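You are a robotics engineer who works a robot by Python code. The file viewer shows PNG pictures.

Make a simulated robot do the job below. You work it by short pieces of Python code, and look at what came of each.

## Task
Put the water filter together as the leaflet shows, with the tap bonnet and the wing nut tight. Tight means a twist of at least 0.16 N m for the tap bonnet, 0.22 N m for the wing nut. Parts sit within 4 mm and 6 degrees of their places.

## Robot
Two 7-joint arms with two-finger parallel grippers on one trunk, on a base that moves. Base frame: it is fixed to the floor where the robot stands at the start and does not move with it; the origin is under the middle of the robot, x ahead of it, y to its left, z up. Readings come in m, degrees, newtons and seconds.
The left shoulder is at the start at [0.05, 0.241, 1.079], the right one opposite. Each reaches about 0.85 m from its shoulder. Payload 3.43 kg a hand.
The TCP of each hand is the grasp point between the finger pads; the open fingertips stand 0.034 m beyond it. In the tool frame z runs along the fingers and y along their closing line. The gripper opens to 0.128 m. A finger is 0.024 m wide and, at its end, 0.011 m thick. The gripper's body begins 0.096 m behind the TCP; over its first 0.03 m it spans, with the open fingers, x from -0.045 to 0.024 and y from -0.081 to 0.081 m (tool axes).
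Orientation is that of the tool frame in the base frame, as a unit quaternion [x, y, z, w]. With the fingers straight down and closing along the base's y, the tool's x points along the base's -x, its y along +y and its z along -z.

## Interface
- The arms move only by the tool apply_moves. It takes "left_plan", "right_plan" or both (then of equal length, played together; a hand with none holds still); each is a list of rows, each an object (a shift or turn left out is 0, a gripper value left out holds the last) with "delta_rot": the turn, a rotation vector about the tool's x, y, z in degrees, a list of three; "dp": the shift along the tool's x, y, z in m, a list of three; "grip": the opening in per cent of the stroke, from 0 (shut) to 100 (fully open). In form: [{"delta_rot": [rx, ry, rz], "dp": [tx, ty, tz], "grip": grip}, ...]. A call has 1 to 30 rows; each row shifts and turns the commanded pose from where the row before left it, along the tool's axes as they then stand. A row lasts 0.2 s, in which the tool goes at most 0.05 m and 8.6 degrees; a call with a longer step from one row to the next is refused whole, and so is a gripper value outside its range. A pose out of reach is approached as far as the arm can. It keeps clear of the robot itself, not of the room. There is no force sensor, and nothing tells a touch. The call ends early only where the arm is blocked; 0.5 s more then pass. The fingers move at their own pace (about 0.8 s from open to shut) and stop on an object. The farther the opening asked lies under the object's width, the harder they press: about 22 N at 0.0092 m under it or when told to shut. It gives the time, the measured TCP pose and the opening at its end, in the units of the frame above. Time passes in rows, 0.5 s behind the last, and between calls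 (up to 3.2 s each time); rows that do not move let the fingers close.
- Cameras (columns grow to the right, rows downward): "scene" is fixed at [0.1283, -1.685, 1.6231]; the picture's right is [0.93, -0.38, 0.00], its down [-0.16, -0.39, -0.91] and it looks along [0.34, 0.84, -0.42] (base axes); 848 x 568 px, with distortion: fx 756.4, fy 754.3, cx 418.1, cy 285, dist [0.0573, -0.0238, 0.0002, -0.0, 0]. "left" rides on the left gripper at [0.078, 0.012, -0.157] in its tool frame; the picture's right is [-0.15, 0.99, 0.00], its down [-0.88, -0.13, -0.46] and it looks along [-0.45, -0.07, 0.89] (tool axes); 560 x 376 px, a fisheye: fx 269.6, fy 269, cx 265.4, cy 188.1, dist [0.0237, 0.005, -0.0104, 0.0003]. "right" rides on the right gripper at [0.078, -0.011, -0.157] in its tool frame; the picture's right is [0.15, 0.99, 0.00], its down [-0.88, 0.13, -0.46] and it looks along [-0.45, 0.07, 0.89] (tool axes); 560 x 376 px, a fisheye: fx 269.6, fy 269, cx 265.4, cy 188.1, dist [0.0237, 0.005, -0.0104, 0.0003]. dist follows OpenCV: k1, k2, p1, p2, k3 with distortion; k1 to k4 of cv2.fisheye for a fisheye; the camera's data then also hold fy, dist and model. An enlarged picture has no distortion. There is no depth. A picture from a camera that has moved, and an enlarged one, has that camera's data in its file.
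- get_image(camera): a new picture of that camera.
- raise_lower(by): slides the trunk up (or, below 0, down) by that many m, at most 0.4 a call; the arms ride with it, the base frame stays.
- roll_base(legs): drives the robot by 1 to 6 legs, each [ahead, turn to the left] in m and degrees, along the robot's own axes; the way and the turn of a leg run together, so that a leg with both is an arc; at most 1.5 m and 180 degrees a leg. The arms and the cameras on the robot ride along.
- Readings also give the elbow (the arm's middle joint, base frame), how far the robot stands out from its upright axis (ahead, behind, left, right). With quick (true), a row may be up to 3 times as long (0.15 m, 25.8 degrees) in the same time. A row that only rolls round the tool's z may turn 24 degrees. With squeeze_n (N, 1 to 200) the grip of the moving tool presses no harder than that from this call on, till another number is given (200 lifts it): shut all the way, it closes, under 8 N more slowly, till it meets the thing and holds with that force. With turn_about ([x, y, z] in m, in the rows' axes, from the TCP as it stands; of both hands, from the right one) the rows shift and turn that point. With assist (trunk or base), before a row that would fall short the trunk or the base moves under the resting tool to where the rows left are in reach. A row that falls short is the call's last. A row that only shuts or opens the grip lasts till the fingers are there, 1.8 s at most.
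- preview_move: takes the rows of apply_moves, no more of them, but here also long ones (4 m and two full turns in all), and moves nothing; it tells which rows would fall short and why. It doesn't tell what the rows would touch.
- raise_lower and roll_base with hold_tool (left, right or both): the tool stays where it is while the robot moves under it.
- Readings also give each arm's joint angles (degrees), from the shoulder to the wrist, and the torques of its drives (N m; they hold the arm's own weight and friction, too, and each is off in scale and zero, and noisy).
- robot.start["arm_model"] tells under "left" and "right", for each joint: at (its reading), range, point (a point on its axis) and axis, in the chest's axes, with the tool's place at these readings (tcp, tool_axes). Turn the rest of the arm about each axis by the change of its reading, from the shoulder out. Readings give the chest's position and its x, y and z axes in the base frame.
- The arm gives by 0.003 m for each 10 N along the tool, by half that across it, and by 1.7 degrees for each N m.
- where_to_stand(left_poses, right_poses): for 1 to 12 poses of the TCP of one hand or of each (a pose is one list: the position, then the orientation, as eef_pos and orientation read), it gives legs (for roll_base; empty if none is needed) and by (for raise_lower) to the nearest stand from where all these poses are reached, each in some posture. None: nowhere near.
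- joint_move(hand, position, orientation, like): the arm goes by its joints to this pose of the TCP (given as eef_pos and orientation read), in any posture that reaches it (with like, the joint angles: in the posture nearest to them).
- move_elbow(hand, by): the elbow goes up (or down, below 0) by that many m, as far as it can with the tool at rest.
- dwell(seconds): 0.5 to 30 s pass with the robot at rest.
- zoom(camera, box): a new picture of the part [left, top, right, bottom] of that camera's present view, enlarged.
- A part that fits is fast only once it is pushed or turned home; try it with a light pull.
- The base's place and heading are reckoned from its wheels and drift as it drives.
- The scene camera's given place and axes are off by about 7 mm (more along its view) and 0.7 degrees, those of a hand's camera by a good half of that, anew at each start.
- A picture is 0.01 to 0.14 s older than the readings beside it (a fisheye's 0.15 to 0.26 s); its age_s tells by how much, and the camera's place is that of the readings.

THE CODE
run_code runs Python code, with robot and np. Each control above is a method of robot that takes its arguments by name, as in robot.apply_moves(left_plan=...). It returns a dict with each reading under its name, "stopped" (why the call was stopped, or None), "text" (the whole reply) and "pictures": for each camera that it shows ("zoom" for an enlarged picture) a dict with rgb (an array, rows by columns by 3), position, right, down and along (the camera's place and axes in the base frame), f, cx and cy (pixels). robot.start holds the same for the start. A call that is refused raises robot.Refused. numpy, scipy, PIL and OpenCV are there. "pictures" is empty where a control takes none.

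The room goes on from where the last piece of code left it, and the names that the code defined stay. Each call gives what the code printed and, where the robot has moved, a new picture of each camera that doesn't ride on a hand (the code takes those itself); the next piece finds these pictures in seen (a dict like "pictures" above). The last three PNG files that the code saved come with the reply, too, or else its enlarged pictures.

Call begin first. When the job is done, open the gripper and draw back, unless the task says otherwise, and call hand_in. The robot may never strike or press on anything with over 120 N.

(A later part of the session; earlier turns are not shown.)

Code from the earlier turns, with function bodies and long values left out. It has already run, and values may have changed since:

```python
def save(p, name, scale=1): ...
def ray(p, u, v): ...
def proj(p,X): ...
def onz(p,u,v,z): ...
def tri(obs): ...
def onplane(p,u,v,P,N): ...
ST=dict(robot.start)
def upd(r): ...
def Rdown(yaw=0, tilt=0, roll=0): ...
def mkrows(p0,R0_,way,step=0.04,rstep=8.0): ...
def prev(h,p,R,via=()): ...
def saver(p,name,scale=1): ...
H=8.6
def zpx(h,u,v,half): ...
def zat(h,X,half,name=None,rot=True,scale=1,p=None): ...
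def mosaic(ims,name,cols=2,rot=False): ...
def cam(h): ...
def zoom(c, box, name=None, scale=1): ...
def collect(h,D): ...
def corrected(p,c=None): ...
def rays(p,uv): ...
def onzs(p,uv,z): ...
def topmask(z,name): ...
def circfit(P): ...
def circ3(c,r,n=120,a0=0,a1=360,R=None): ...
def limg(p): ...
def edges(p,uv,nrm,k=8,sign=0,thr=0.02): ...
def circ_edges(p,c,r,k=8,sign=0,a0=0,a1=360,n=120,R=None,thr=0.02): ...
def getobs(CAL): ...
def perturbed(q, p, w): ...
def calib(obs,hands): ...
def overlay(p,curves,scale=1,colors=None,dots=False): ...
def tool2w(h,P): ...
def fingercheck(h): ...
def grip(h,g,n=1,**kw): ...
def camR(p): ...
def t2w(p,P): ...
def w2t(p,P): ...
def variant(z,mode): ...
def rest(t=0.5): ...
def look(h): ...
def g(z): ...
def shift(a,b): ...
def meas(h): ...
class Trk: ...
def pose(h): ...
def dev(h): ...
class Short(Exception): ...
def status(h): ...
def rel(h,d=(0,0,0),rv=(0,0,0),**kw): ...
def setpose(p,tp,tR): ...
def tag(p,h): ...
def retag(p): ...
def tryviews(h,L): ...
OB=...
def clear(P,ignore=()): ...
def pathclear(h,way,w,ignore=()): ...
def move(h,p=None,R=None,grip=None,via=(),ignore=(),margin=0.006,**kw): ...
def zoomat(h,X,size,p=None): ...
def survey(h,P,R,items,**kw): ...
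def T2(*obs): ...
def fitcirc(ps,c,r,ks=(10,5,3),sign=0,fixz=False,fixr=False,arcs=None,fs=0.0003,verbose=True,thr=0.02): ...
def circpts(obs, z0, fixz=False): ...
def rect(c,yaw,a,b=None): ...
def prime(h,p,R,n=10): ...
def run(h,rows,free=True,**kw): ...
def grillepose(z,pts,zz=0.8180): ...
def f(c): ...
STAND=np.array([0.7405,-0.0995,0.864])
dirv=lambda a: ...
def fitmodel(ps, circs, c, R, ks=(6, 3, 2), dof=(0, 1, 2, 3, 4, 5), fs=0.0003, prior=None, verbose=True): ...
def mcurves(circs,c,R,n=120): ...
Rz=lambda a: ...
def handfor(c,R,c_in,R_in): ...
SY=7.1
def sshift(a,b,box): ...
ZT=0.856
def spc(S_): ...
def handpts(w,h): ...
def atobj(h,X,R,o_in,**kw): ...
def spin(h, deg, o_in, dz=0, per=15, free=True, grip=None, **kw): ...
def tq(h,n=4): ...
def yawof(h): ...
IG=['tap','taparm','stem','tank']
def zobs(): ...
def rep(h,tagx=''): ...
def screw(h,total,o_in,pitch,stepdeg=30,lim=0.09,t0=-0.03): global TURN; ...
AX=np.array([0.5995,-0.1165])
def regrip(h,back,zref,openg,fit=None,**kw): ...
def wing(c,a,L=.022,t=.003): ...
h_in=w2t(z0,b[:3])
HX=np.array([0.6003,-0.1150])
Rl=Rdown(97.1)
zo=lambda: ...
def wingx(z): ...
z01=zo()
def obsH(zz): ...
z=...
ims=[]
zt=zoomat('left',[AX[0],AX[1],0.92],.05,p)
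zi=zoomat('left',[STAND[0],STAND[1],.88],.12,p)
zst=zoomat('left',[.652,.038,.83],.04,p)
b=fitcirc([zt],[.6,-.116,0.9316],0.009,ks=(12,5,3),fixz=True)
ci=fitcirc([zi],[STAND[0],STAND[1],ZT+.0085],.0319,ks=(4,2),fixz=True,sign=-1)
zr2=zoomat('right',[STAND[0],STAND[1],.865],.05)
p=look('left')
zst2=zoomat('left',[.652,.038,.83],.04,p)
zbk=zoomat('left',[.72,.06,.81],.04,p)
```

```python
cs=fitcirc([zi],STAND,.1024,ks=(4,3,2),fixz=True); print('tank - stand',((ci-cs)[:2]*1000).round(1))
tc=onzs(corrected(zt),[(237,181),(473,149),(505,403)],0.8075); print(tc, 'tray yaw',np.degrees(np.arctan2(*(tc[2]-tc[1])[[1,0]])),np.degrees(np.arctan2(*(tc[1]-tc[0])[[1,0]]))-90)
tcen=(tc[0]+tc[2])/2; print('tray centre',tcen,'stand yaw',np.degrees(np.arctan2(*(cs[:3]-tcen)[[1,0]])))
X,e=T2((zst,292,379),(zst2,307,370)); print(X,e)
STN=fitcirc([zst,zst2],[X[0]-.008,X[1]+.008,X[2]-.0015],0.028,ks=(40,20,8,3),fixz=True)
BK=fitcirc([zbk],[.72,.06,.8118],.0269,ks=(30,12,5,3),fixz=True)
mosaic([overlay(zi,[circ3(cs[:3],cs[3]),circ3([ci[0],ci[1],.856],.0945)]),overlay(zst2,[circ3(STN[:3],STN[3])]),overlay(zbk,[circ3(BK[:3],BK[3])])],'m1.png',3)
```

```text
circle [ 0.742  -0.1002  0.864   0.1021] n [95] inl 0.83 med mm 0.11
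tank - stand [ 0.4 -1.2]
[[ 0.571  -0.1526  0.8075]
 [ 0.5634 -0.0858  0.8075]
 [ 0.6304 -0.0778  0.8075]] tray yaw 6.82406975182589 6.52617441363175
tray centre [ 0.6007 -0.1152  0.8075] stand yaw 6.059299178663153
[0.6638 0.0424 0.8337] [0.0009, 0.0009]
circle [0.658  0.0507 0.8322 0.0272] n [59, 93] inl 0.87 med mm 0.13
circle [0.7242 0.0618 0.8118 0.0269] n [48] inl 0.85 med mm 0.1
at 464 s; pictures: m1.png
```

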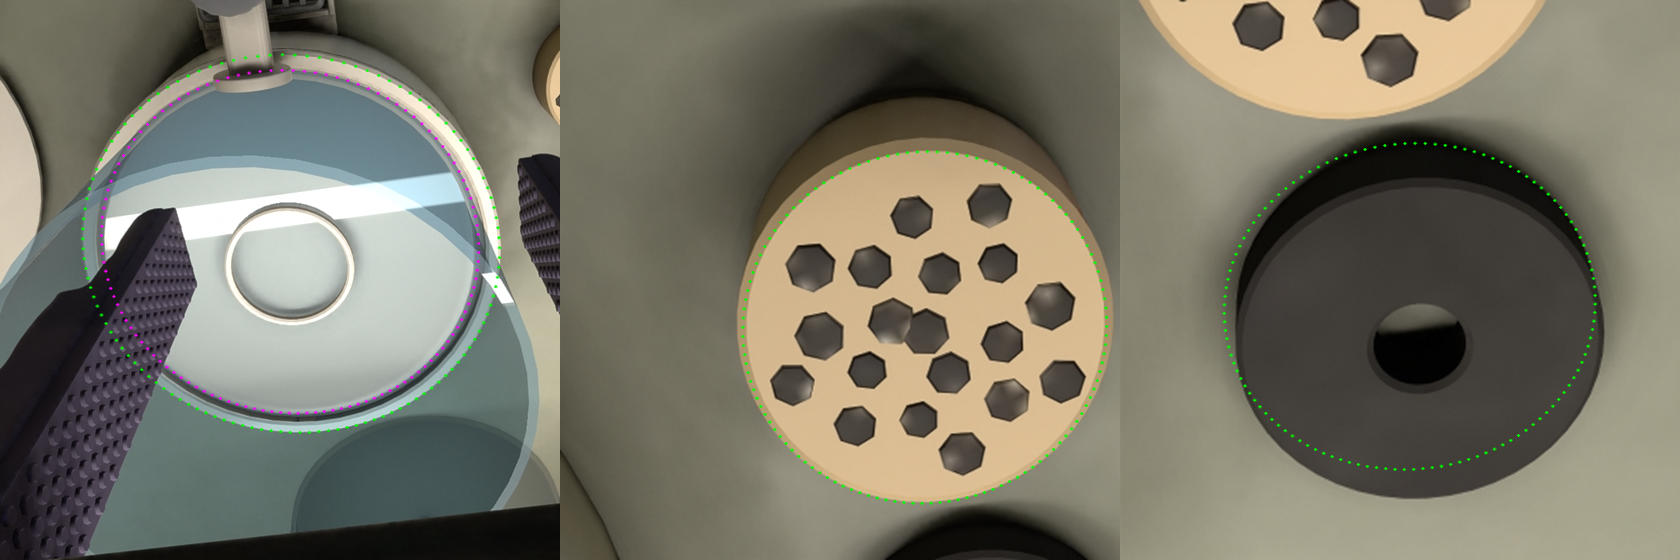

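```python
OB['stone']=[.658,.0507,.028,.8,.834,0]; OB['black']=[.730,.063,.027,.8,.813,0]
CEN=np.array([0.7412,-0.1005]); OB['tank'][:2]=CEN
move('left',[.658,.0507,0.885],Rdown(-40),grip=57,via=[([.655,.055,0.93],Rdown(-40))])
p=look('left'); z=zoomat('left',[.658,.0507,.83],.04,p); STN=fitcirc([z],[.658,.0507,.8335],.0268,ks=(8,4,3),fixz=True)
mosaic([overlay(z,[circ3(STN[:3],STN[3])])],'m1.png',1)
move('left',[STN[0],STN[1],0.851],step=0.01,ignore=['stone'])
print(grip('left',0)); rest()
z0=zoomat('left',STN[:3],.04); b=fitcirc([z0],STN[:3],STN[3],ks=(8,4,3),fixz=True); st_in=w2t(z0,b[:3]); print(st_in)
OB.pop('stone'); rel('left',[0,0,0.03],step=0.015)
p=look('left'); z1=zoomat('left',t2w(p,st_in),.04,p); b=fitcirc([z1],t2w(z1,st_in),STN[3],ks=(8,4,3),fixz=True); print(w2t(z1,b[:3]))
mosaic([overlay(z,[circ3(STN[:3],STN[3])]),z0,overlay(z1,[circ3(b[:3],b[3])])],'m1.png',3)
```

```text
left cmd [0.658  0.0507 0.885 ] z [-0. -0. -1.] yaw -40.01 dev [ 0.   0.1 -0.7] [-0.07  0.14 -0.13] w 0.0734 q [95.7, 38.1, -90.6, 111.2, -84.6, 91.2, -155.8] elb [0.5119, 0.3111, 1.1147] cz 1.0874
circle [0.6574 0.0507 0.8335 0.027 ] n [100] inl 0.89 med mm 0.1
left cmd [0.6573 0.0507 0.8509] z [-0. -0. -1.] yaw -40.01 dev [-0.4 -1.3 -2.3] [ 0.04  0.09 -0.12] w 0.0734 q [92.7, 38.4, -92.2, 111.8, -88.2, 88.8, -155.4] elb [0.5103, 0.3167, 1.0929] cz 1.0806
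0.0543
circle [0.6578 0.0503 0.8335 0.027 ] n [108] inl 0.9 med mm 0.09
[-0.0005 -0.0001  0.0174]
left cmd [0.6574 0.0507 0.8808] z [-0. -0. -1.] yaw -40.02 dev [ 0.7  0.8 -0.7] [ 0.01 -0.02 -0.12] w 0.0543 q [95.5, 38.5, -89.7, 111.4, -84.6, 91.9, -155.7] elb [0.5107, 0.3149, 1.1061] cz 1.0806
circle [0.6578 0.0502 0.8635 0.027 ] n [111] inl 0.9 med mm 0.1
[-0.0006 -0.0001  0.0174]
at 471 s; pictures: scene, m1.png
```

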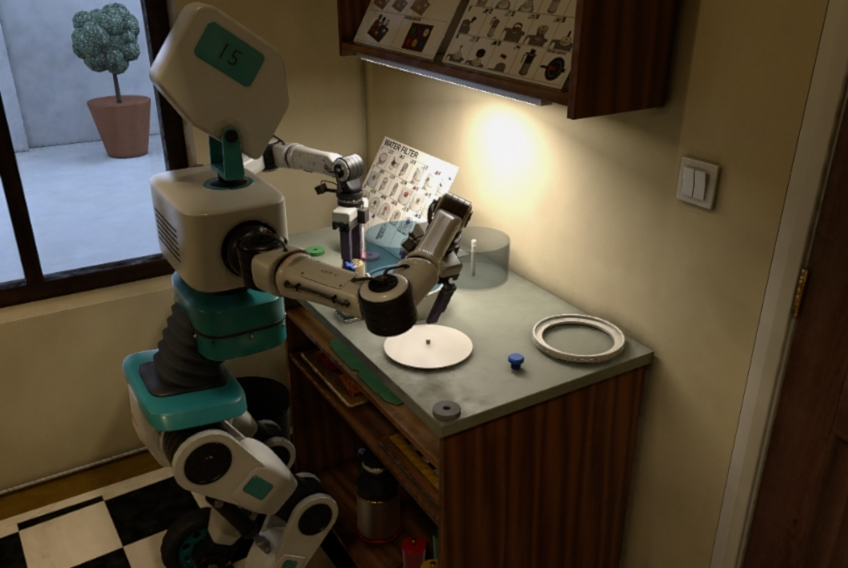

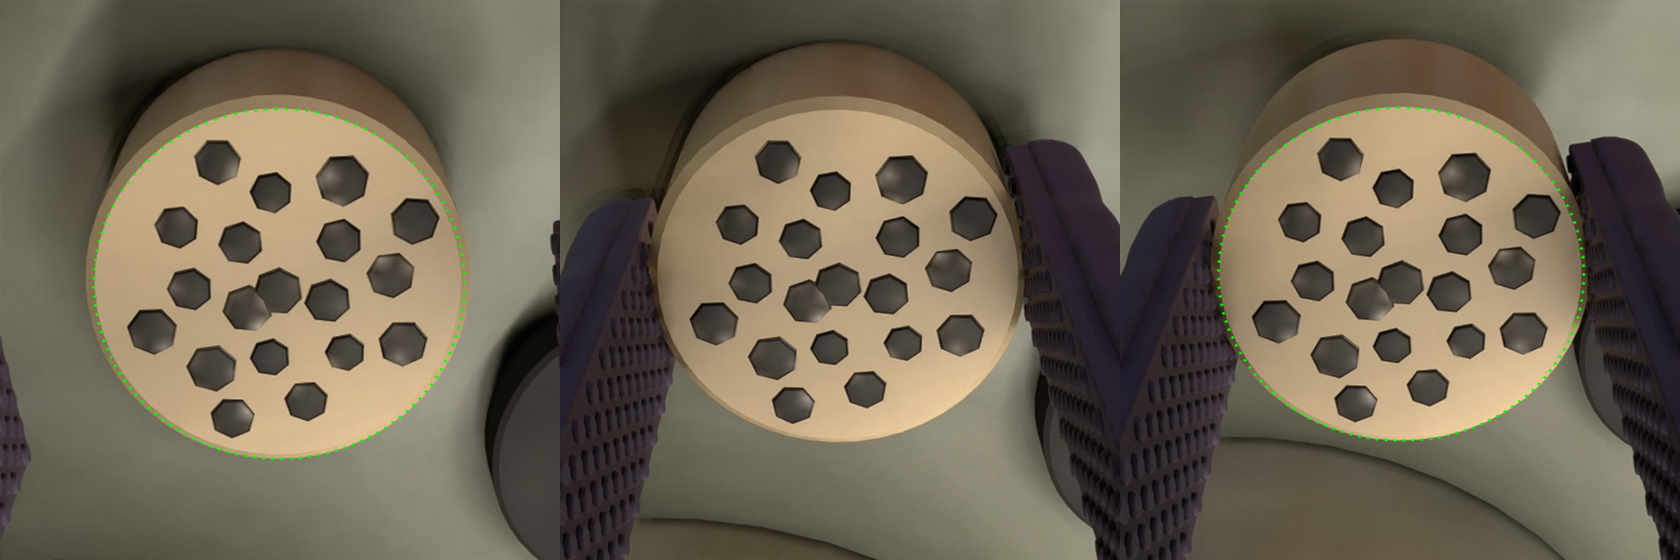

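```python
st_in=np.array([-0.0002,-0.0001,0.0174])
move('right',[0.90,-0.29,0.98],Rdown(-60),via=[([0.78,-0.36,0.98],Rdown(-10))],grip=40)
atobj('left',[CEN[0],CEN[1],0.905],Rdown(H),st_in,via=[([0.657,0.055,1.05],Rdown(-20)),([CEN[0],CEN[1],1.05],Rdown(H))],step=0.03)
p=look('left'); z=zoomat('left',[CEN[0],CEN[1],0.88],.045,p); zs=zoomat('scene',[CEN[0],CEN[1],0.875],.04)
ri=fitcirc([z],[CEN[0],CEN[1],0.8645],.0319,ks=(14,6,3),fixz=True,fixr=True,sign=-1,arcs=[[(135,240)]]); print(((ri[:3]-t2w(z,st_in))[:2]*1000).round(2))
mosaic([overlay(z,[circ3(ri[:3],ri[3]),circ3(t2w(z,st_in+[0,0,.001]),.028),circ3(t2w(z,st_in+[0,0,.0325]),.028)]),zs],'m1.png',2)
```

```text
right cmd [ 0.9  -0.29  0.98] z [-0. -0. -1.] yaw -60.00 dev [ 0.1 -0.7 -0.5] [-0.04  0.15 -0.16] w 0.0514 q [103.5, 25.6, -89.2, 52.8, -84.2, 102.7, -83.1] elb [0.6528, -0.448, 1.1478] cz 1.0807
left cmd [ 0.741  -0.1005  0.9223] z [-0.  0. -1.] yaw 8.59 dev [ 0.3 -0.8 -0.7] [ 0.33  0.13 -0.22] w 0.0543 q [105.8, 4.9, -97.4, 76.2, -73.3, 88.4, -110.3] elb [0.5783, 0.1519, 1.164] cz 1.081
circle [ 0.7413 -0.1004  0.8645  0.0319] n [26] inl 0.96 med mm 0.03
[0.1 0.2]
at 478 s; pictures: scene, m1.png
```

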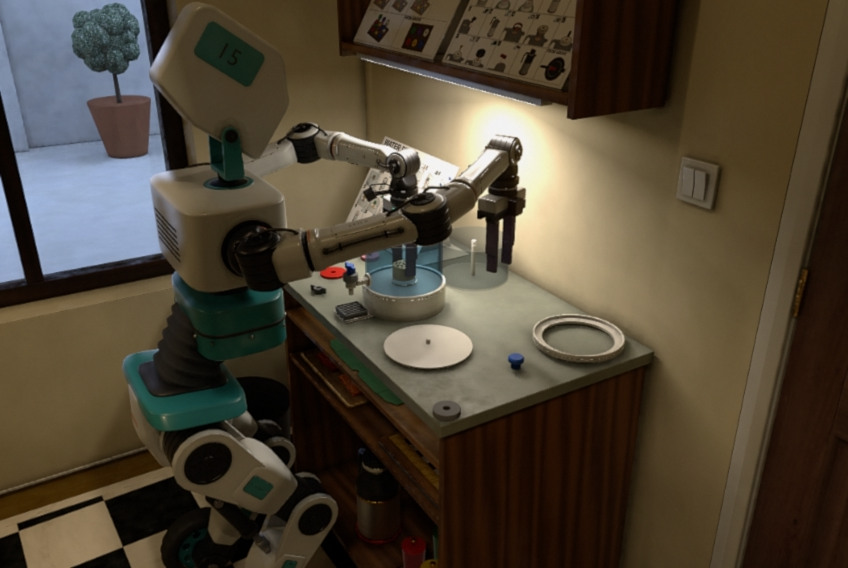

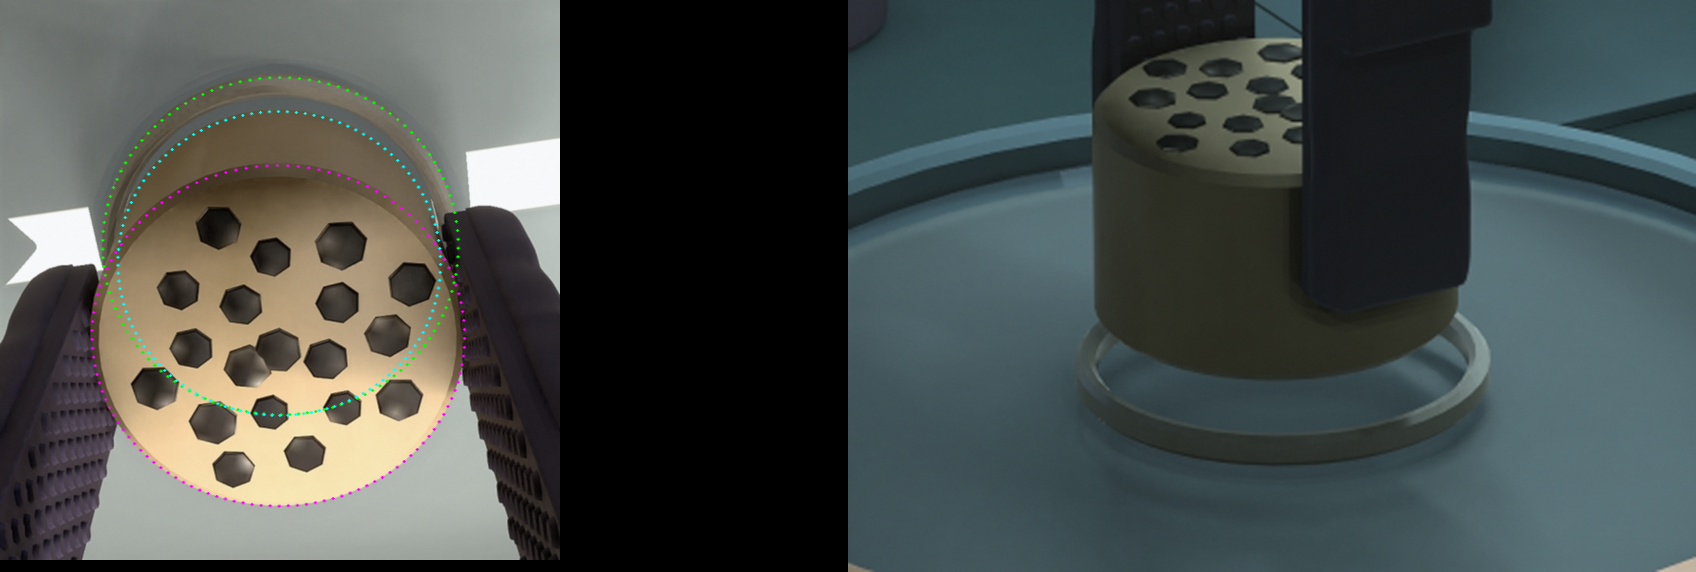

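```python
Rl=Rdown(H)
for zz in (0.901,0.898,0.895,0.8925,0.890):
    atobj('left',[CEN[0]+0.0007,CEN[1],zz],Rl,st_in,step=0.004,free=False,quiet=True); rest()
    z=zoomat('scene',[CEN[0],CEN[1],0.875],.04); print(zz,dev('left'),sshift(zs,z,(270,40,440,165)) if zz>0.9 else sshift(zp,z,(270,60,440,225)),ST['left_joint torques']); zp=z
save(z,'m1.png')
```

```text
0.901 (array([ 1. , -0.4, -0.6]), array([ 0.33,  0.14, -0.22])) (array([ 2.3, 25. ]), 0.99) [13.12, 1.59, 5.64, -2.46, -0.09, -0.18, -0.03]
0.898 (array([-0.1, -0.8,  1.3]), array([ 0.33,  0.14, -0.22])) (array([ 0.4, 15.2], dtype=float32), 1.0) [13.08, 2.35, 5.66, -2.5, -0.07, -0.17, -0.03]
0.895 (array([ 1.4, -1.1,  0.1]), array([ 0.33,  0.14, -0.22])) (array([ 1.2, 18.9], dtype=float32), 0.99) [13.1, 1.86, 5.7, -2.58, -0.07, -0.18, -0.03]
0.8925 (array([-0.9, -0.9, -0.7]), array([ 0.22,  0.13, -0.22])) (array([-4.3, 14.5], dtype=float32), 0.95) [12.67, 1.7, 5.35, -2.15, 0.01, 0.15, -0.06]
0.89 (array([-0.9, -0.8,  1.7]), array([ 0.11,  0.12, -0.11])) (array([-0.1,  0.5], dtype=float32), 1.0) [11.39, 1.27, 4.28, -1.89, -0.07, -0.28, -0.01]
at 483 s; pictures: scene, m1.png
```

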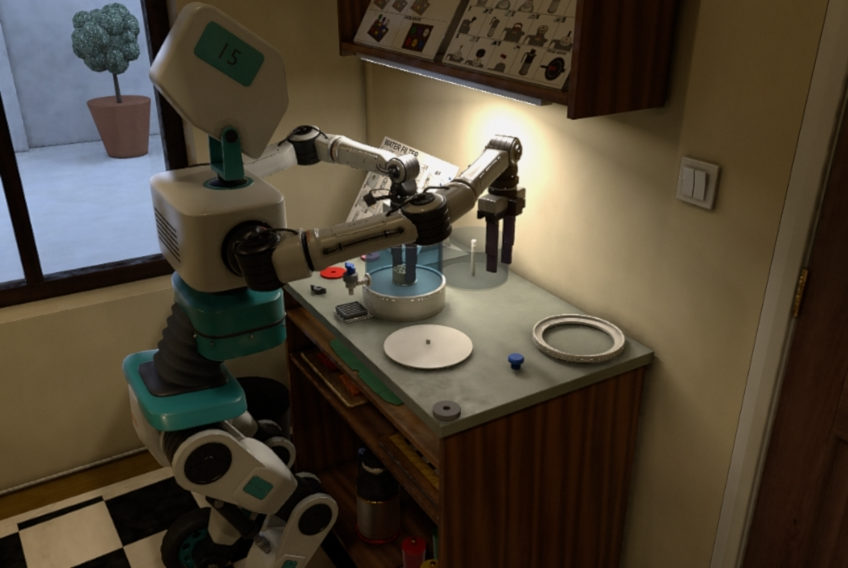

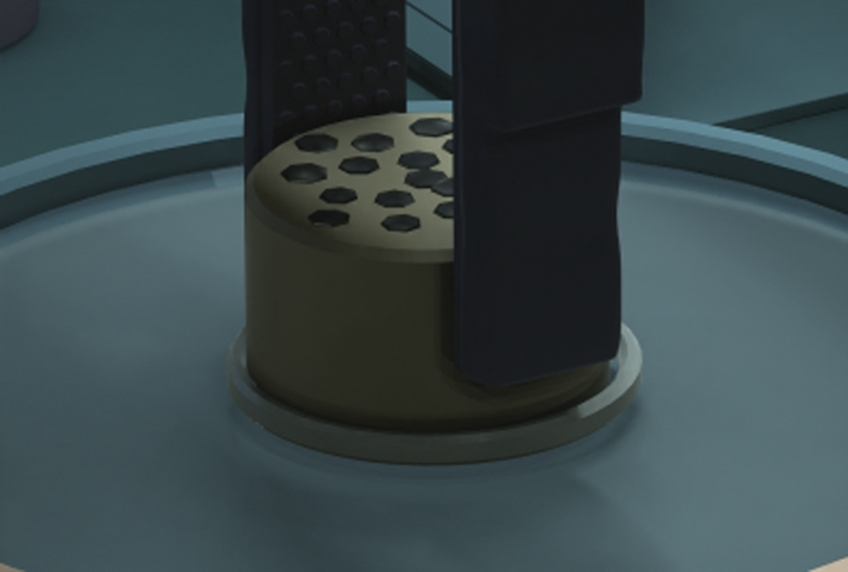

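```python
zp=z
for zz in (0.8885,0.8926,0.8945,0.892):
    atobj('left',[CEN[0]+0.0005,CEN[1],zz],Rl,st_in,step=0.004,free=False,quiet=True); rest()
    z=zoomat('scene',[CEN[0],CEN[1],0.875],.04); print(zz,dev('left')[0],'stone',sshift(zp,z,(270,110,440,265)),'ring',sshift(zp,z,(220,400,420,480)),ST['left_joint torques'])
grip('left',54); move('left',[CEN[0],CEN[1],1.04],step=0.025)
z=zoomat('scene',[CEN[0],CEN[1],0.875],.04); rest(); zl=zoomat('left',[CEN[0],CEN[1],0.88],.06); mosaic([z,zl],'m1.png')
move('left',[0.64,0.18,1.02],Rdown(H+10),grip=100,via=[([0.68,0.0,1.04],Rdown(H))])
```

```text
0.8885 [-0.8 -0.8  3.2] stone (array([0.1, 0.4], dtype=float32), 1.0) ring (array([-0.1,  0. ], dtype=float32), 1.0) [9.92, 0.57, 3.17, -1.37, -0.18, -0.43, -0.01]
0.8926 [-0.7 -1.  -0.8] stone (array([ 0.7, -0.4], dtype=float32), 1.0) ring (array([ 0.1, -0. ], dtype=float32), 1.0) [12.37, 1.31, 5.12, -1.99, -0.08, -0.12, -0.02]
0.8945 [ 0.4 -1.1 -1.1] stone (array([ 1. , -9.9], dtype=float32), 1.0) ring (array([ 0.1, -0. ], dtype=float32), 1.0) [13.01, 1.98, 5.67, -2.3, -0.07, -0.19, -0.03]
0.892 [ 0.1 -0.5 -0.7] stone (array([ 1. , -0.3], dtype=float32), 1.0) ring (array([ 0.1, -0. ], dtype=float32), 1.0) [12.28, 1.89, 5.12, -1.95, -0.02, -0.24, -0.03]
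left cmd [ 0.7412 -0.1005  1.04  ] z [-0.  0. -1.] yaw 8.60 dev [0.8 0.7 0.8] [ 0.22  0.13 -0.22] w 0.069 q [116.0, 1.9, -91.4, 65.1, -65.9, 100.5, -115.3] elb [0.5641, 0.1295, 1.216] cz 1.0788
left cmd [0.64 0.18 1.02] z [ 0. -0. -1.] yaw 18.60 dev [-0.1  1.  -0.6] [-0.09 -0.13 -0.18] w 0.1275 q [117.0, 55.3, -91.2, 105.0, -69.3, 105.8, -117.8] elb [0.4198, 0.3661, 1.1637] cz 1.0802
at 492 s; pictures: scene, m1.png
```

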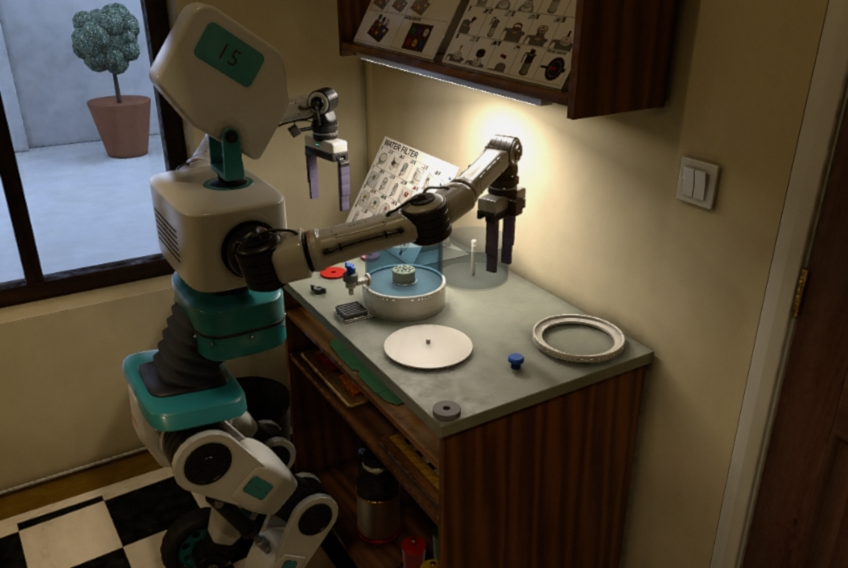

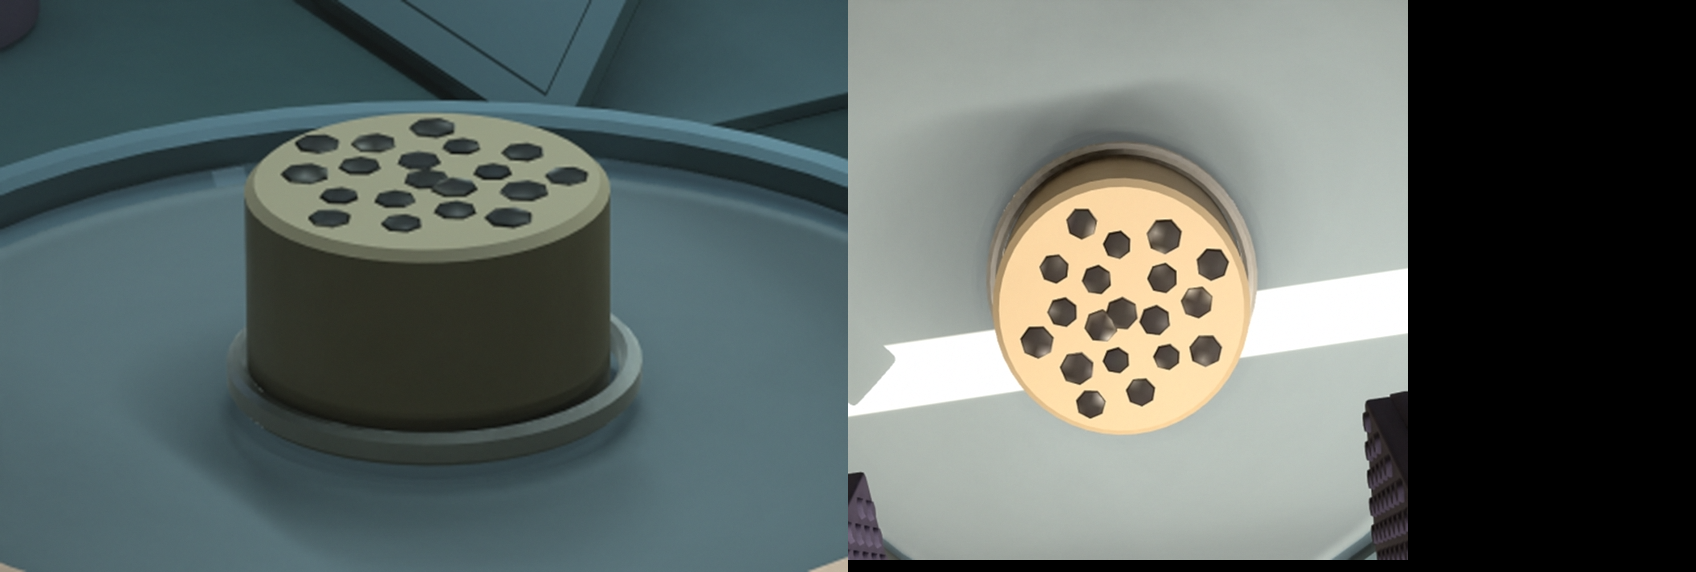

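```python
RG=np.array([1.026,-0.438,0.82])
zs=zoom('scene',[525,305,635,372]); zs2=zoom('scene',[527,322,567,358]); zs3=zoom('scene',[590,322,630,358])
move('right',[0.96,-0.44,0.93],Rdown(H-10,25),grip=100,via=[([0.90,-0.38,0.97],Rdown(-20,10))])
p=look('right'); za=zoomat('right',RG,.125,p); zb=zoomat('right',RG-[0.09,0,0.005],.035,p)
save(zs,'m1.png',1.6); mosaic([zs2,zs3,za,zb],'m2.png')
```

```text
right cmd [ 0.96 -0.44  0.93] z [ 0.422 -0.01  -0.906] yaw -1.40 dev [ 0.3 -1.4 -1.1] [-0.2  -0.07  0.18] w 0.1279 q [99.3, 52.2, -92.5, 74.7, -99.5, 75.2, -146.4] elb [0.5999, -0.5759, 1.1119] cz 1.0797
at 495 s; pictures: scene, m1.png, m2.png
```

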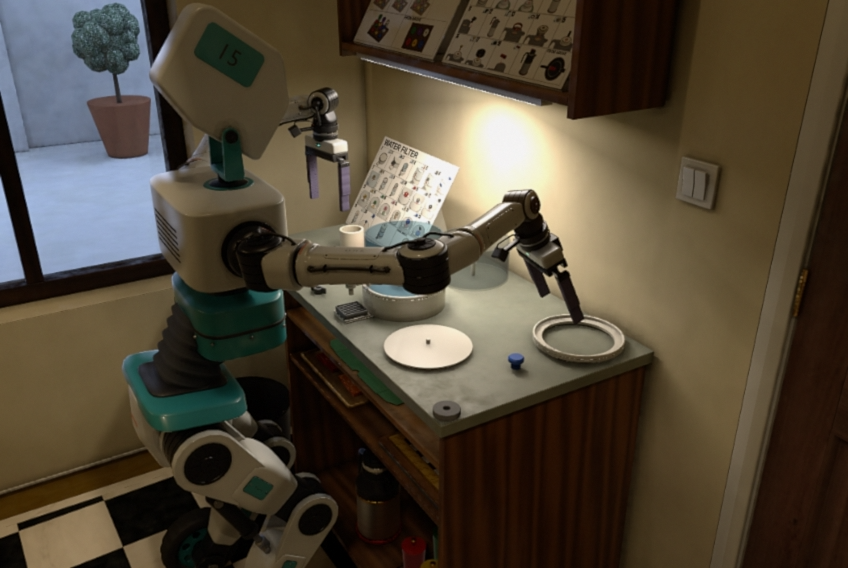

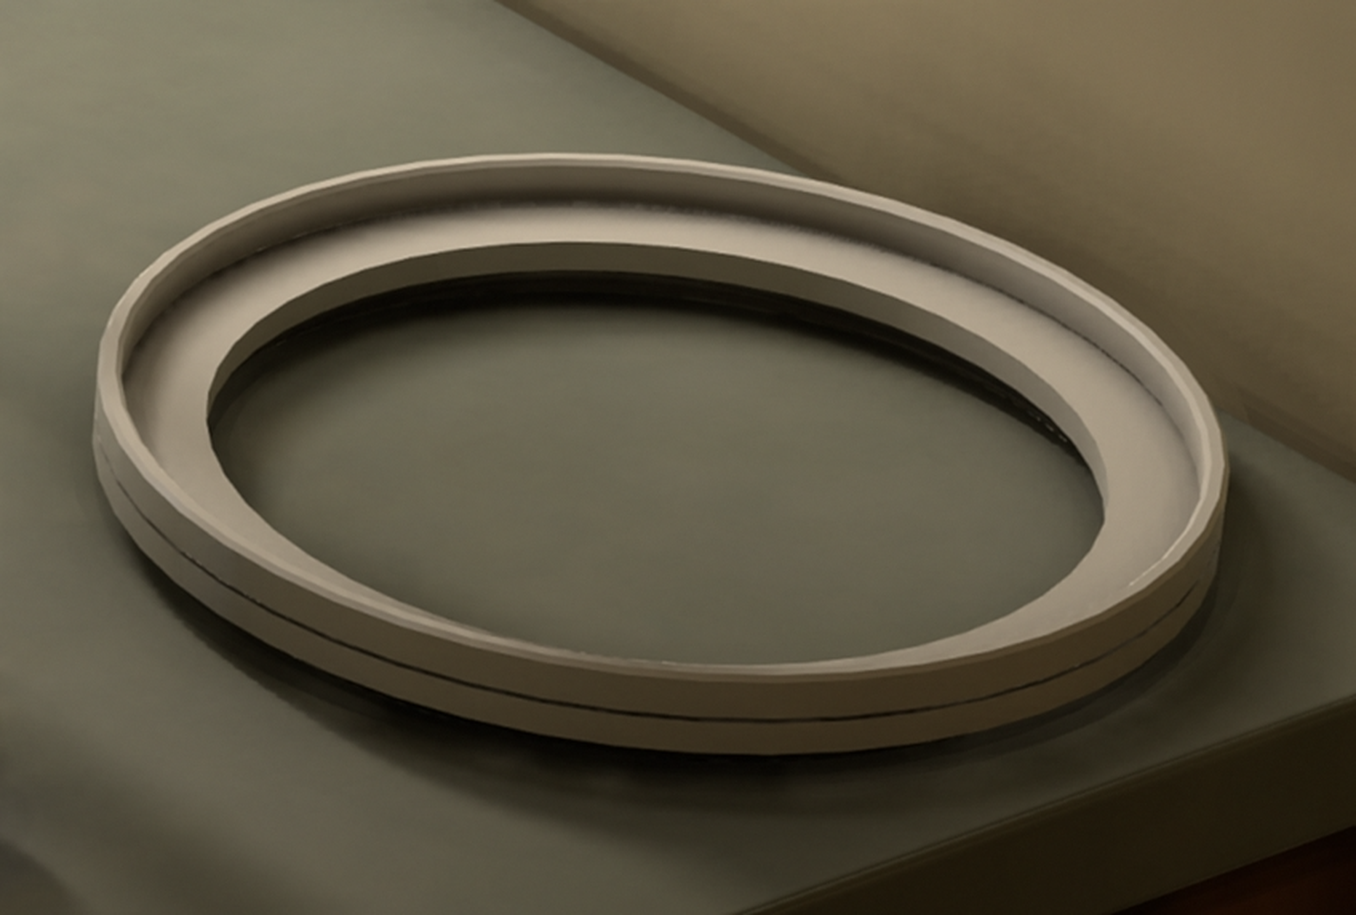

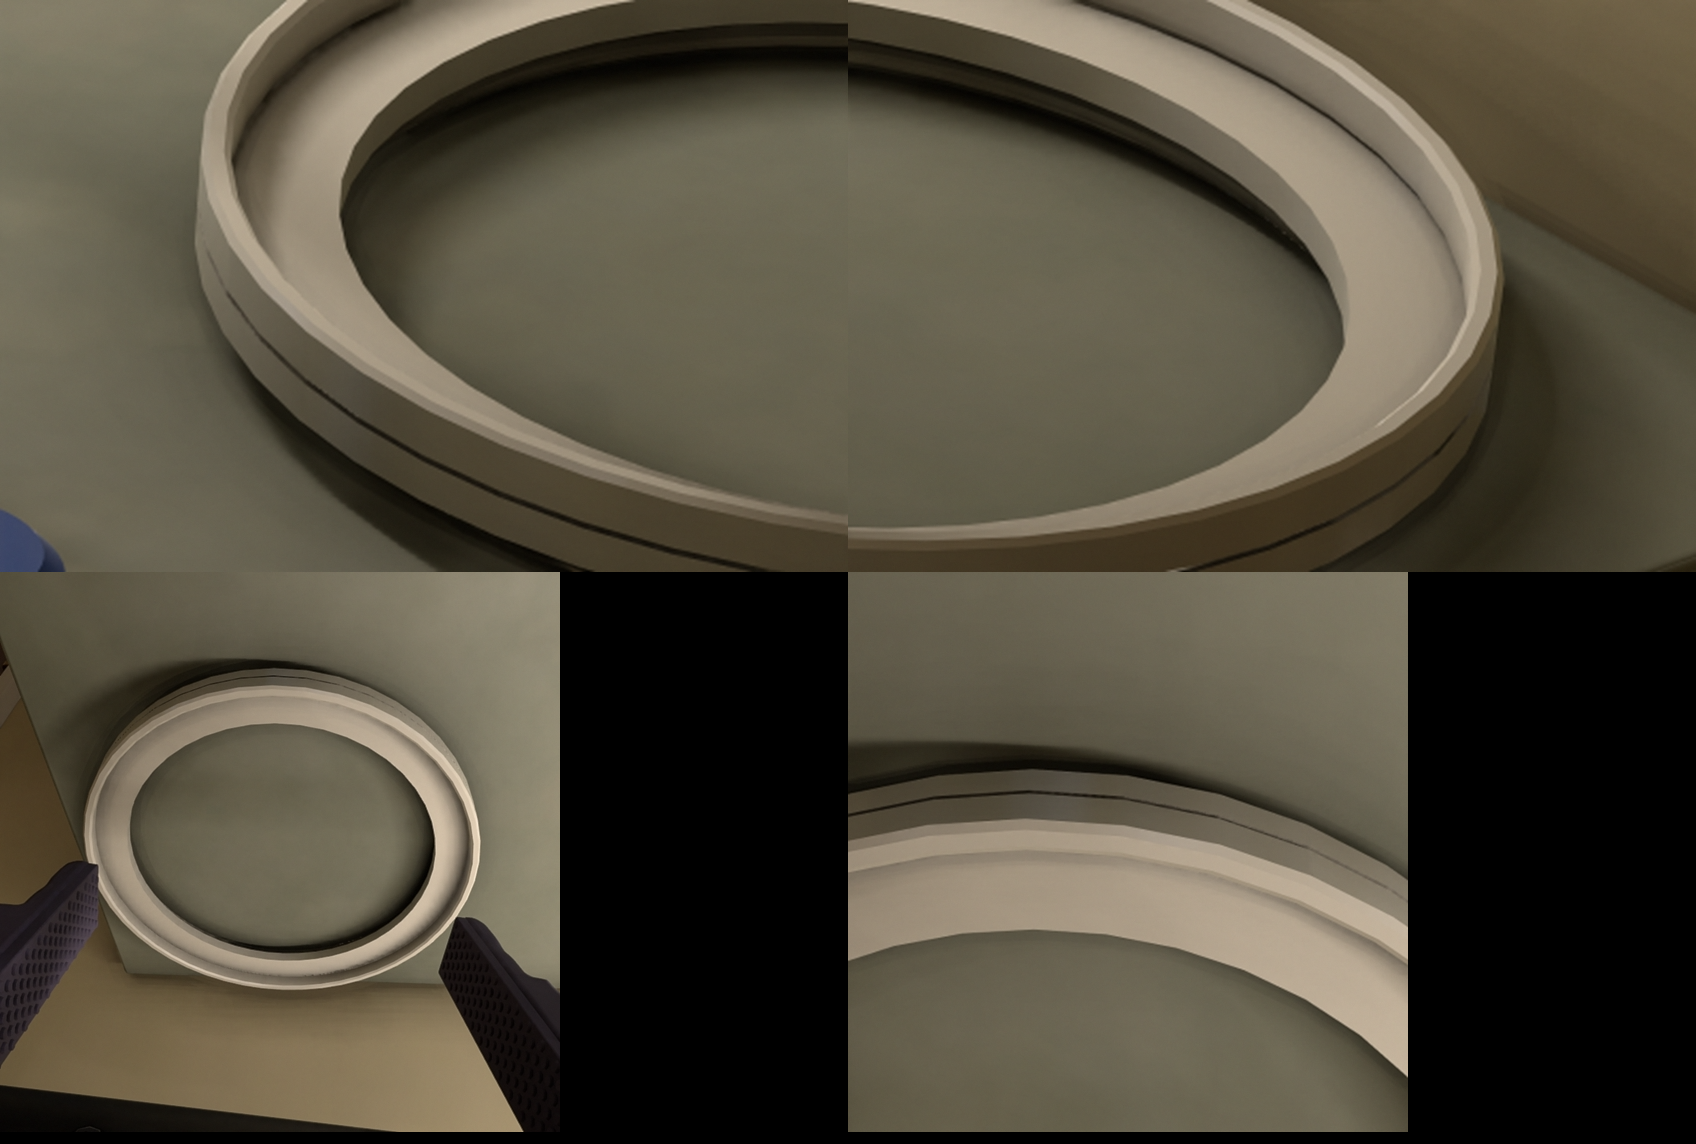

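```python
c0=circpts([(za,[(131,255),(275,151),(435,270),(290,381),(170,340),(390,195)]),(zs,np.array([(207,412),(560,241),(1106,500),(900,290),(330,280)])/1.6)],0.814)
RI=fitcirc([za,zs],c0[:3],c0[3],ks=(3,2))
c0=circpts([(za,[(85,265),(272,114),(480,275),(290,418),(130,365),(420,170)]),(zs,np.array([(97,375),(560,153),(1228,470),(760,682),(300,595)])/1.6)],0.822)
RO=fitcirc([za,zs],c0[:3],c0[3],ks=(2,2))
RG=np.array([RI[0],RI[1],0.8]); OB['ring']=[RG[0],RG[1],.1005,.8,.824,.080]
ga=-4.0; GP=RG-0.0902*dirv(ga)
move('right',[GP[0],GP[1],0.872],Rdown(ga-90),grip=30,via=[([0.92,-0.43,0.93],Rdown(-50,5))])
p=look('right'); z=zoomat('right',RG+[-0.03,0,.015],.125,p)
mosaic([overlay(x,[circ3(RI[:3],RI[3]),circ3(RO[:3],RO[3])]) for x in(zs,za,z)],'m1.png')
```

```text
pts circle [ 1.0242 -0.4377  0.8124  0.0781] res mm 3.21
circle [ 1.0242 -0.438   0.8122  0.0778] n [60, 46] inl 0.58 med mm 0.26
pts circle [ 1.0262 -0.4392  0.8202  0.1004] res mm 3.75
circle [ 1.0275 -0.4379  0.8195  0.1007] n [112, 42] inl 0.77 med mm 0.17
right cmd [ 0.9342 -0.4317  0.872 ] z [-0. -0. -1.] yaw -94.00 dev [0.4 0.2 0.1] [-0.08  0.08 -0.05] w 0.0386 q [93.2, 36.4, -90.6, 45.1, -89.0, 92.7, -68.4] elb [0.6401, -0.5027, 1.0918] cz 1.0797
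at 499 s; pictures: scene, m1.png
```

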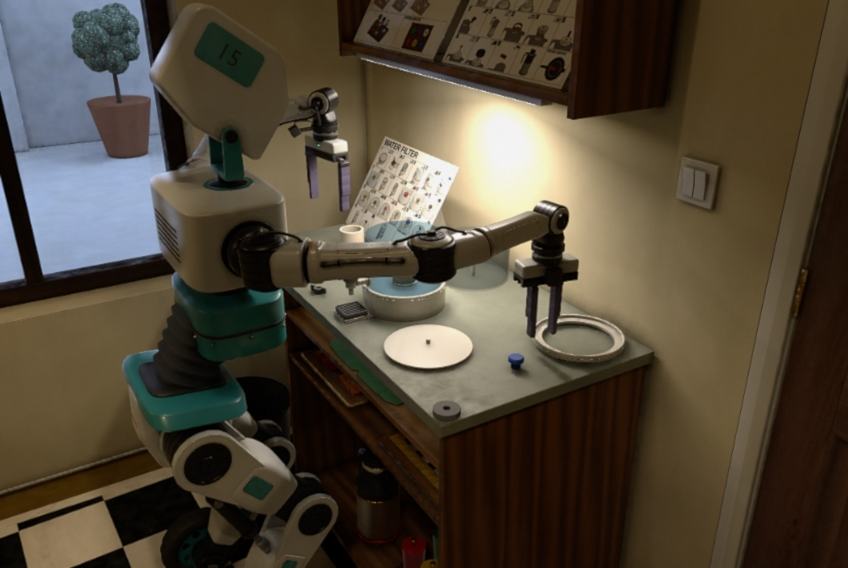

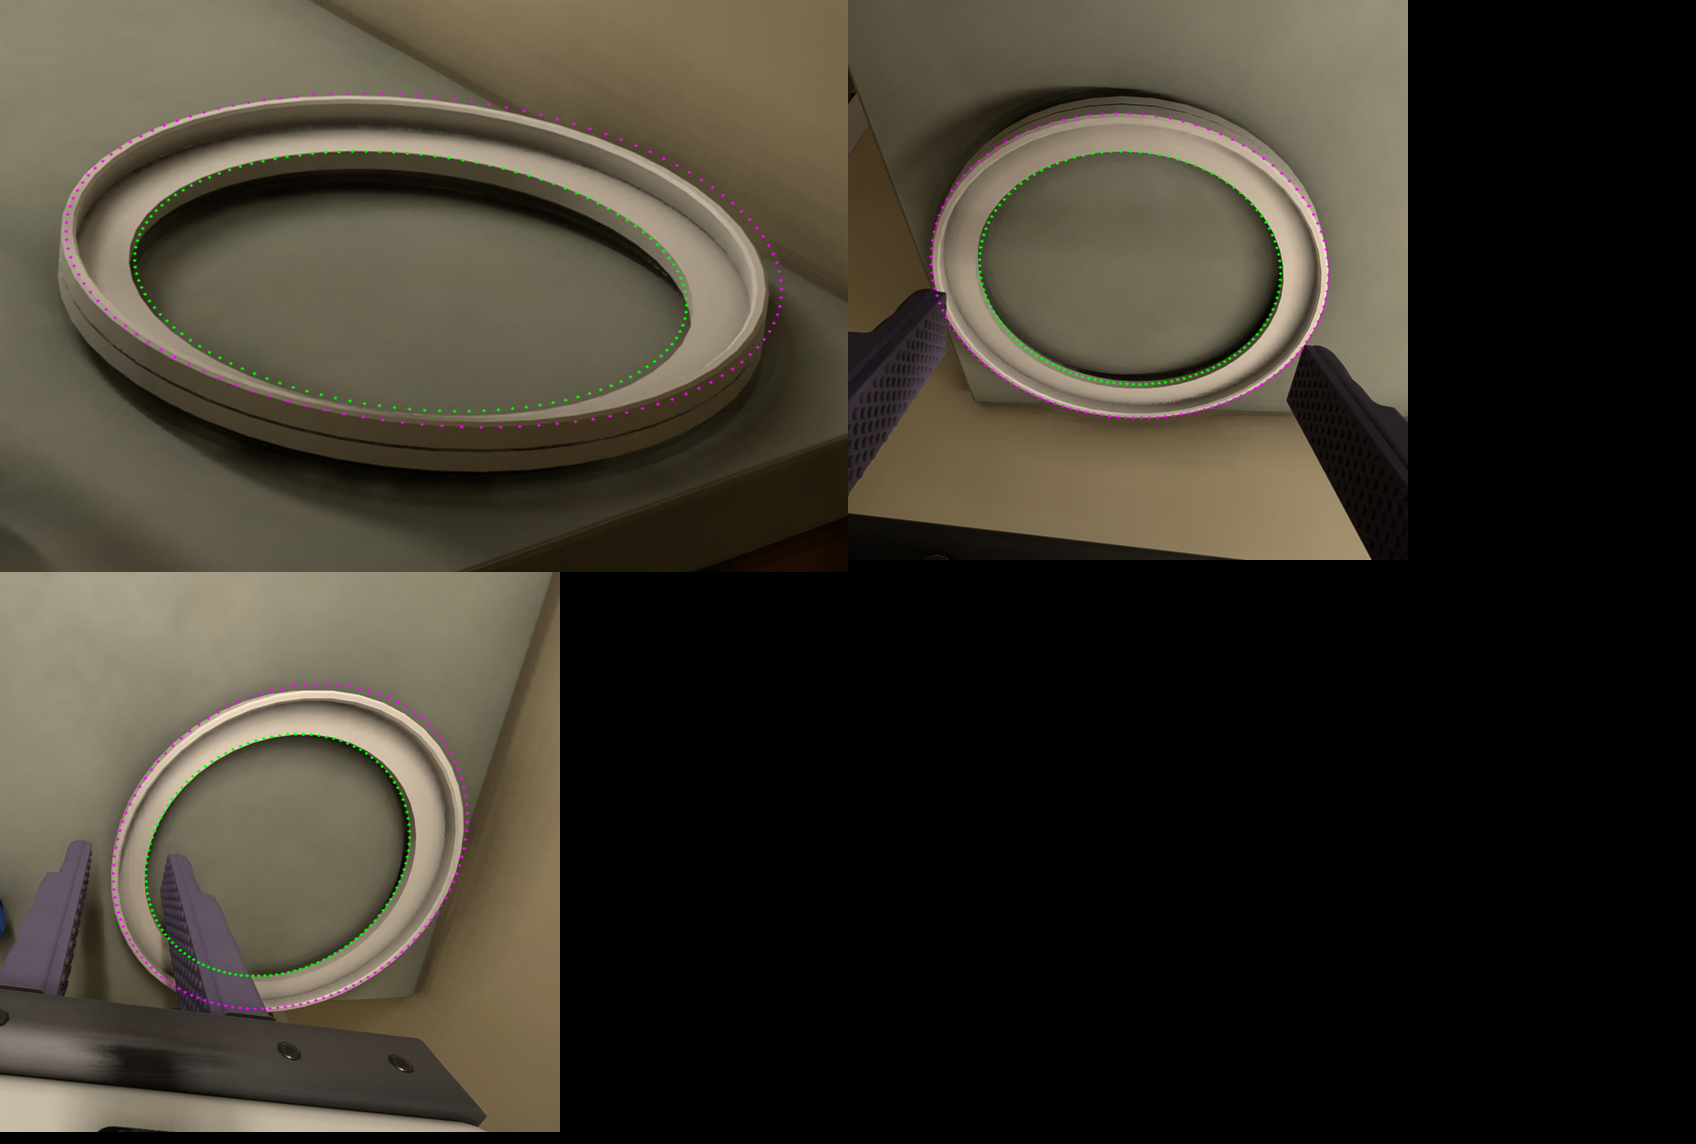

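```python
c0=circpts([(z,[(146,305),(200,205),(295,162),(370,178),(416,260),(370,355),(270,402)]),(za,[(131,255),(275,151),(435,270),(290,381),(170,340),(390,195)])],0.8135)
RI=fitcirc([z],c0[:3],c0[3],ks=(2,2),sign=1,fixz=True)
RO=fitcirc([z],[RI[0],RI[1],0.8225],.0995,ks=(3,2),sign=-1,fixz=True)
RG=np.array([RI[0],RI[1],0.8]); GP=RG-0.0895*dirv(ga)
move('right',[GP[0],GP[1],0.8375],Rdown(ga-90),step=0.008,ignore=['ring','table'])
print(grip('right',0)); rest(); status('right')
z0=zoomat('right',RG+[-0.02,0,.015],.12)
RM=[([0,0,RI[2]-.8],RI[3],1,None),([0,0,.0225],RO[3],-1,None)]
c,R=fitmodel([z0],RM,RG,Rz(0),dof=(0,1),ks=(4,2,2)); r_in=w2t(z0,c); rR_in=z0['tR'].inv()*R
OB.pop('ring'); rel('right',[0,0,0.02],step=0.005,free=False,ignore=['table'])
p=look('right'); z1=zoomat('right',t2w(p,r_in)+[-0.02,0,0.015],.12,p); zs=zoom('scene',[515,285,645,372])
c,R=fitmodel([z1],RM,t2w(z1,r_in),z1['tR']*rR_in,dof=(0,1,2,3,4),ks=(4,2,2)); print(r_in,w2t(z1,c))
mosaic([overlay(z1,mcurves(RM,c,R)),overlay(zs,mcurves(RM,c,R))],'m1.png')
```

```text
pts circle [ 1.028  -0.4385  0.8078  0.0791] res mm 2.4
circle [ 1.0275 -0.4389  0.8078  0.0789] n [42] inl 0.33 med mm 0.44
circle [ 1.0253 -0.4397  0.8225  0.0997] n [104] inl 0.93 med mm 0.06
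right cmd [ 0.9382 -0.4326  0.8375] z [-0.  0. -1.] yaw -94.00 dev [ 1.  -0.2 -0.6] [-0.   -0.    0.27] w 0.0386 q [89.8, 35.4, -90.8, 43.1, -89.3, 89.2, -69.7] elb [0.644, -0.4974, 1.0768] cz 1.0797
0.0203
right cmd [ 0.9382 -0.4326  0.8375] z [-0.  0. -1.] yaw -94.00 dev [ 1.  -0.4 -0.8] [-0.   -0.    0.27] w 0.0202 q [89.8, 35.4, -90.8, 43.2, -89.4, 89.2, -69.6] elb [0.647, -0.4989, 1.0755] cz 1.0797
pose [ 1.0269 -0.4397  0.8   ] tilt x,y / yaw [0. 0. 0.] n 113 inl 0.58 med 0.29
right cmd [ 0.9382 -0.4326  0.8575] z [-0.  0. -1.] yaw -94.00 dev [ 1.3 -1.   0.9] [0.   0.16 0.19] w 0.0202 q [91.7, 35.2, -90.6, 42.8, -89.2, 91.4, -69.8] elb [0.6471, -0.4978, 1.085] cz 1.0797
pose [ 1.027  -0.4406  0.8204] tilt x,y / yaw [-0.2   0.04  0.17] n 110 inl 0.63 med 0.13
[-0.0009  0.089   0.0375] [-0.0008  0.0893  0.0379]
at 503 s; pictures: scene, m1.png
```

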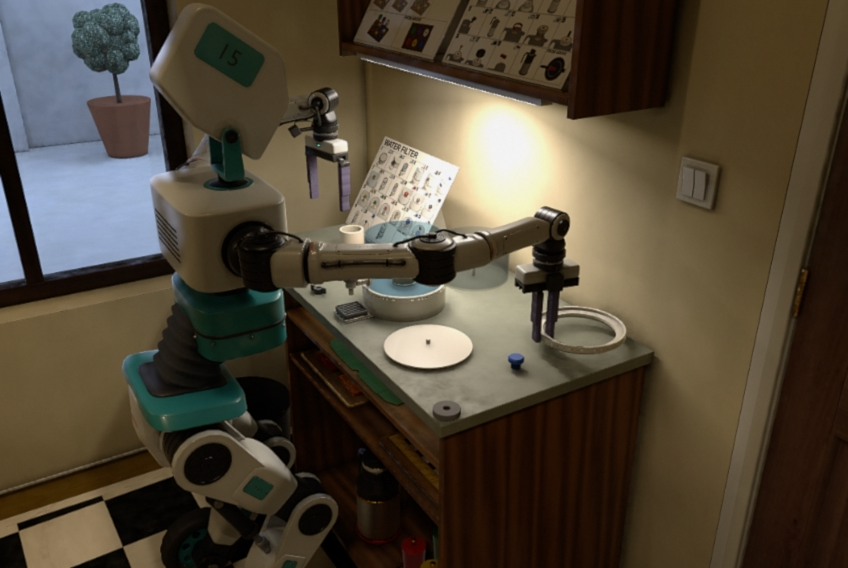

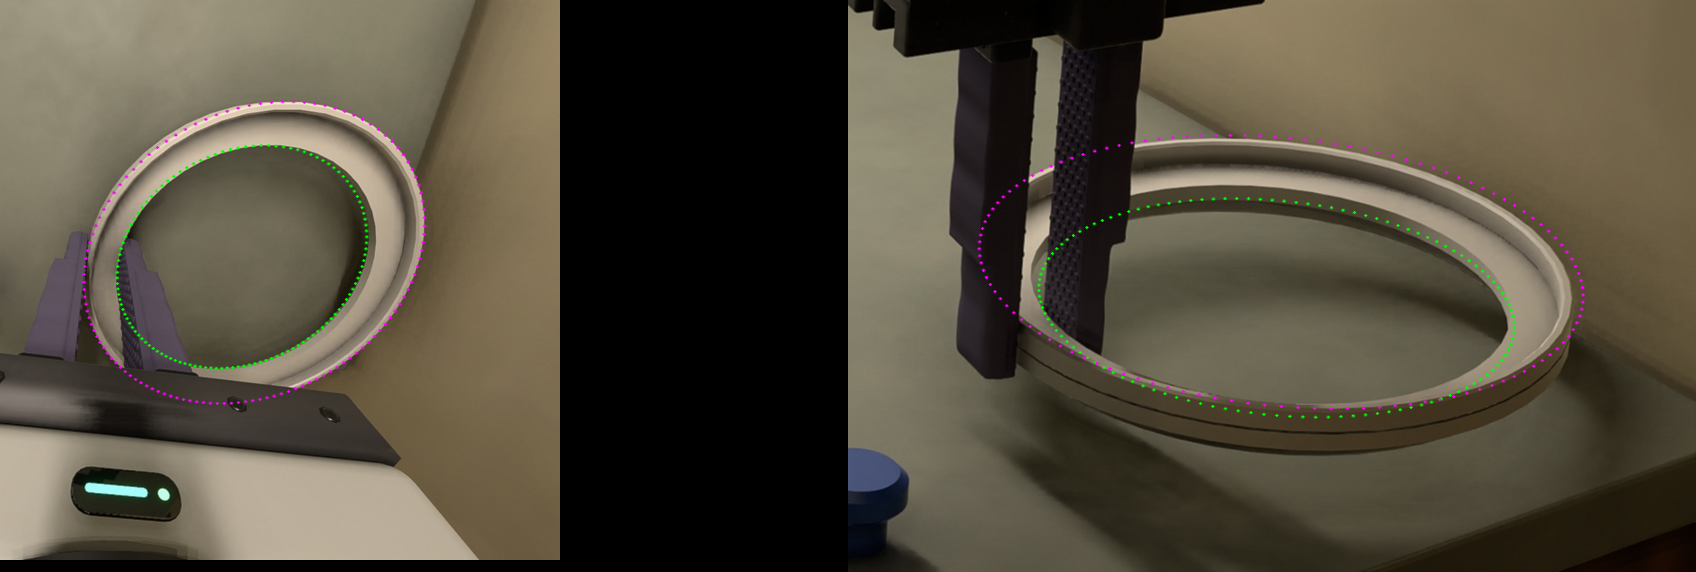

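```python
r_in=np.array([-0.0009,0.0894,0.0375]); RM=[([0,0,.0225],.0997,-1,None)]
Rr=Rdown(SY-90)
atobj('right',[CEN[0],CEN[1],1.005],Rr,r_in,via=[([0.92,-0.43,0.90],Rdown(ga-90)),([0.72,-0.38,0.95],Rdown(ga-90)),([0.68,-0.34,1.043],Rr)],step=0.025)
atobj('right',[CEN[0],CEN[1],0.992],Rr,r_in,step=0.006)
move('left',[0.78,0.13,1.0],Rdown(H,10,-35))
p=look('right'); z1=zoomat('right',t2w(p,r_in)+[-0.01,0,0.0],.125,p); zs=zoomat('scene',[CEN[0],CEN[1],0.99],.085); zl=zoomat('left',[CEN[0],CEN[1],0.99],.12)
cur=[circ3(t2w(z1,r_in)+[0,0,.0225],.0997),circ3([CEN[0],CEN[1],.9855],.0947)]
mosaic([overlay(x,cur) for x in(z1,zl)],'m1.png'); mosaic([overlay(zs,cur,1.6)],'m2.png',1)
```

```text
right cmd [ 0.6524 -0.1106  1.0425] z [-0. -0. -1.] yaw -82.90 dev [-0.6  1.5  2.3] [-0.17  0.15  0.03] w 0.0202 q [120.1, 16.2, -88.5, 93.9, -60.2, 97.6, -8.3] elb [0.6302, -0.4041, 1.2305] cz 1.0798
right cmd [ 0.6524 -0.1107  1.0295] z [-0.  0. -1.] yaw -82.90 dev [-0.8 -0.2  1.3] [-0.09  0.07  0.03] w 0.0202 q [118.8, 16.8, -89.2, 95.8, -61.4, 96.2, -7.7] elb [0.6326, -0.4047, 1.224] cz 1.0798
left cmd [0.78 0.13 1.  ] z [ 0.256 -0.533 -0.807] yaw 8.60 dev [-0.7 -0.2 -0.1] [-0.07  0.01 -0.05] w 0.1275 q [100.0, 52.7, -84.6, 85.7, -62.0, 75.3, -143.3] elb [0.4491, 0.3619, 1.1181] cz 1.08
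at 511 s; pictures: scene, m1.png, m2.png
```

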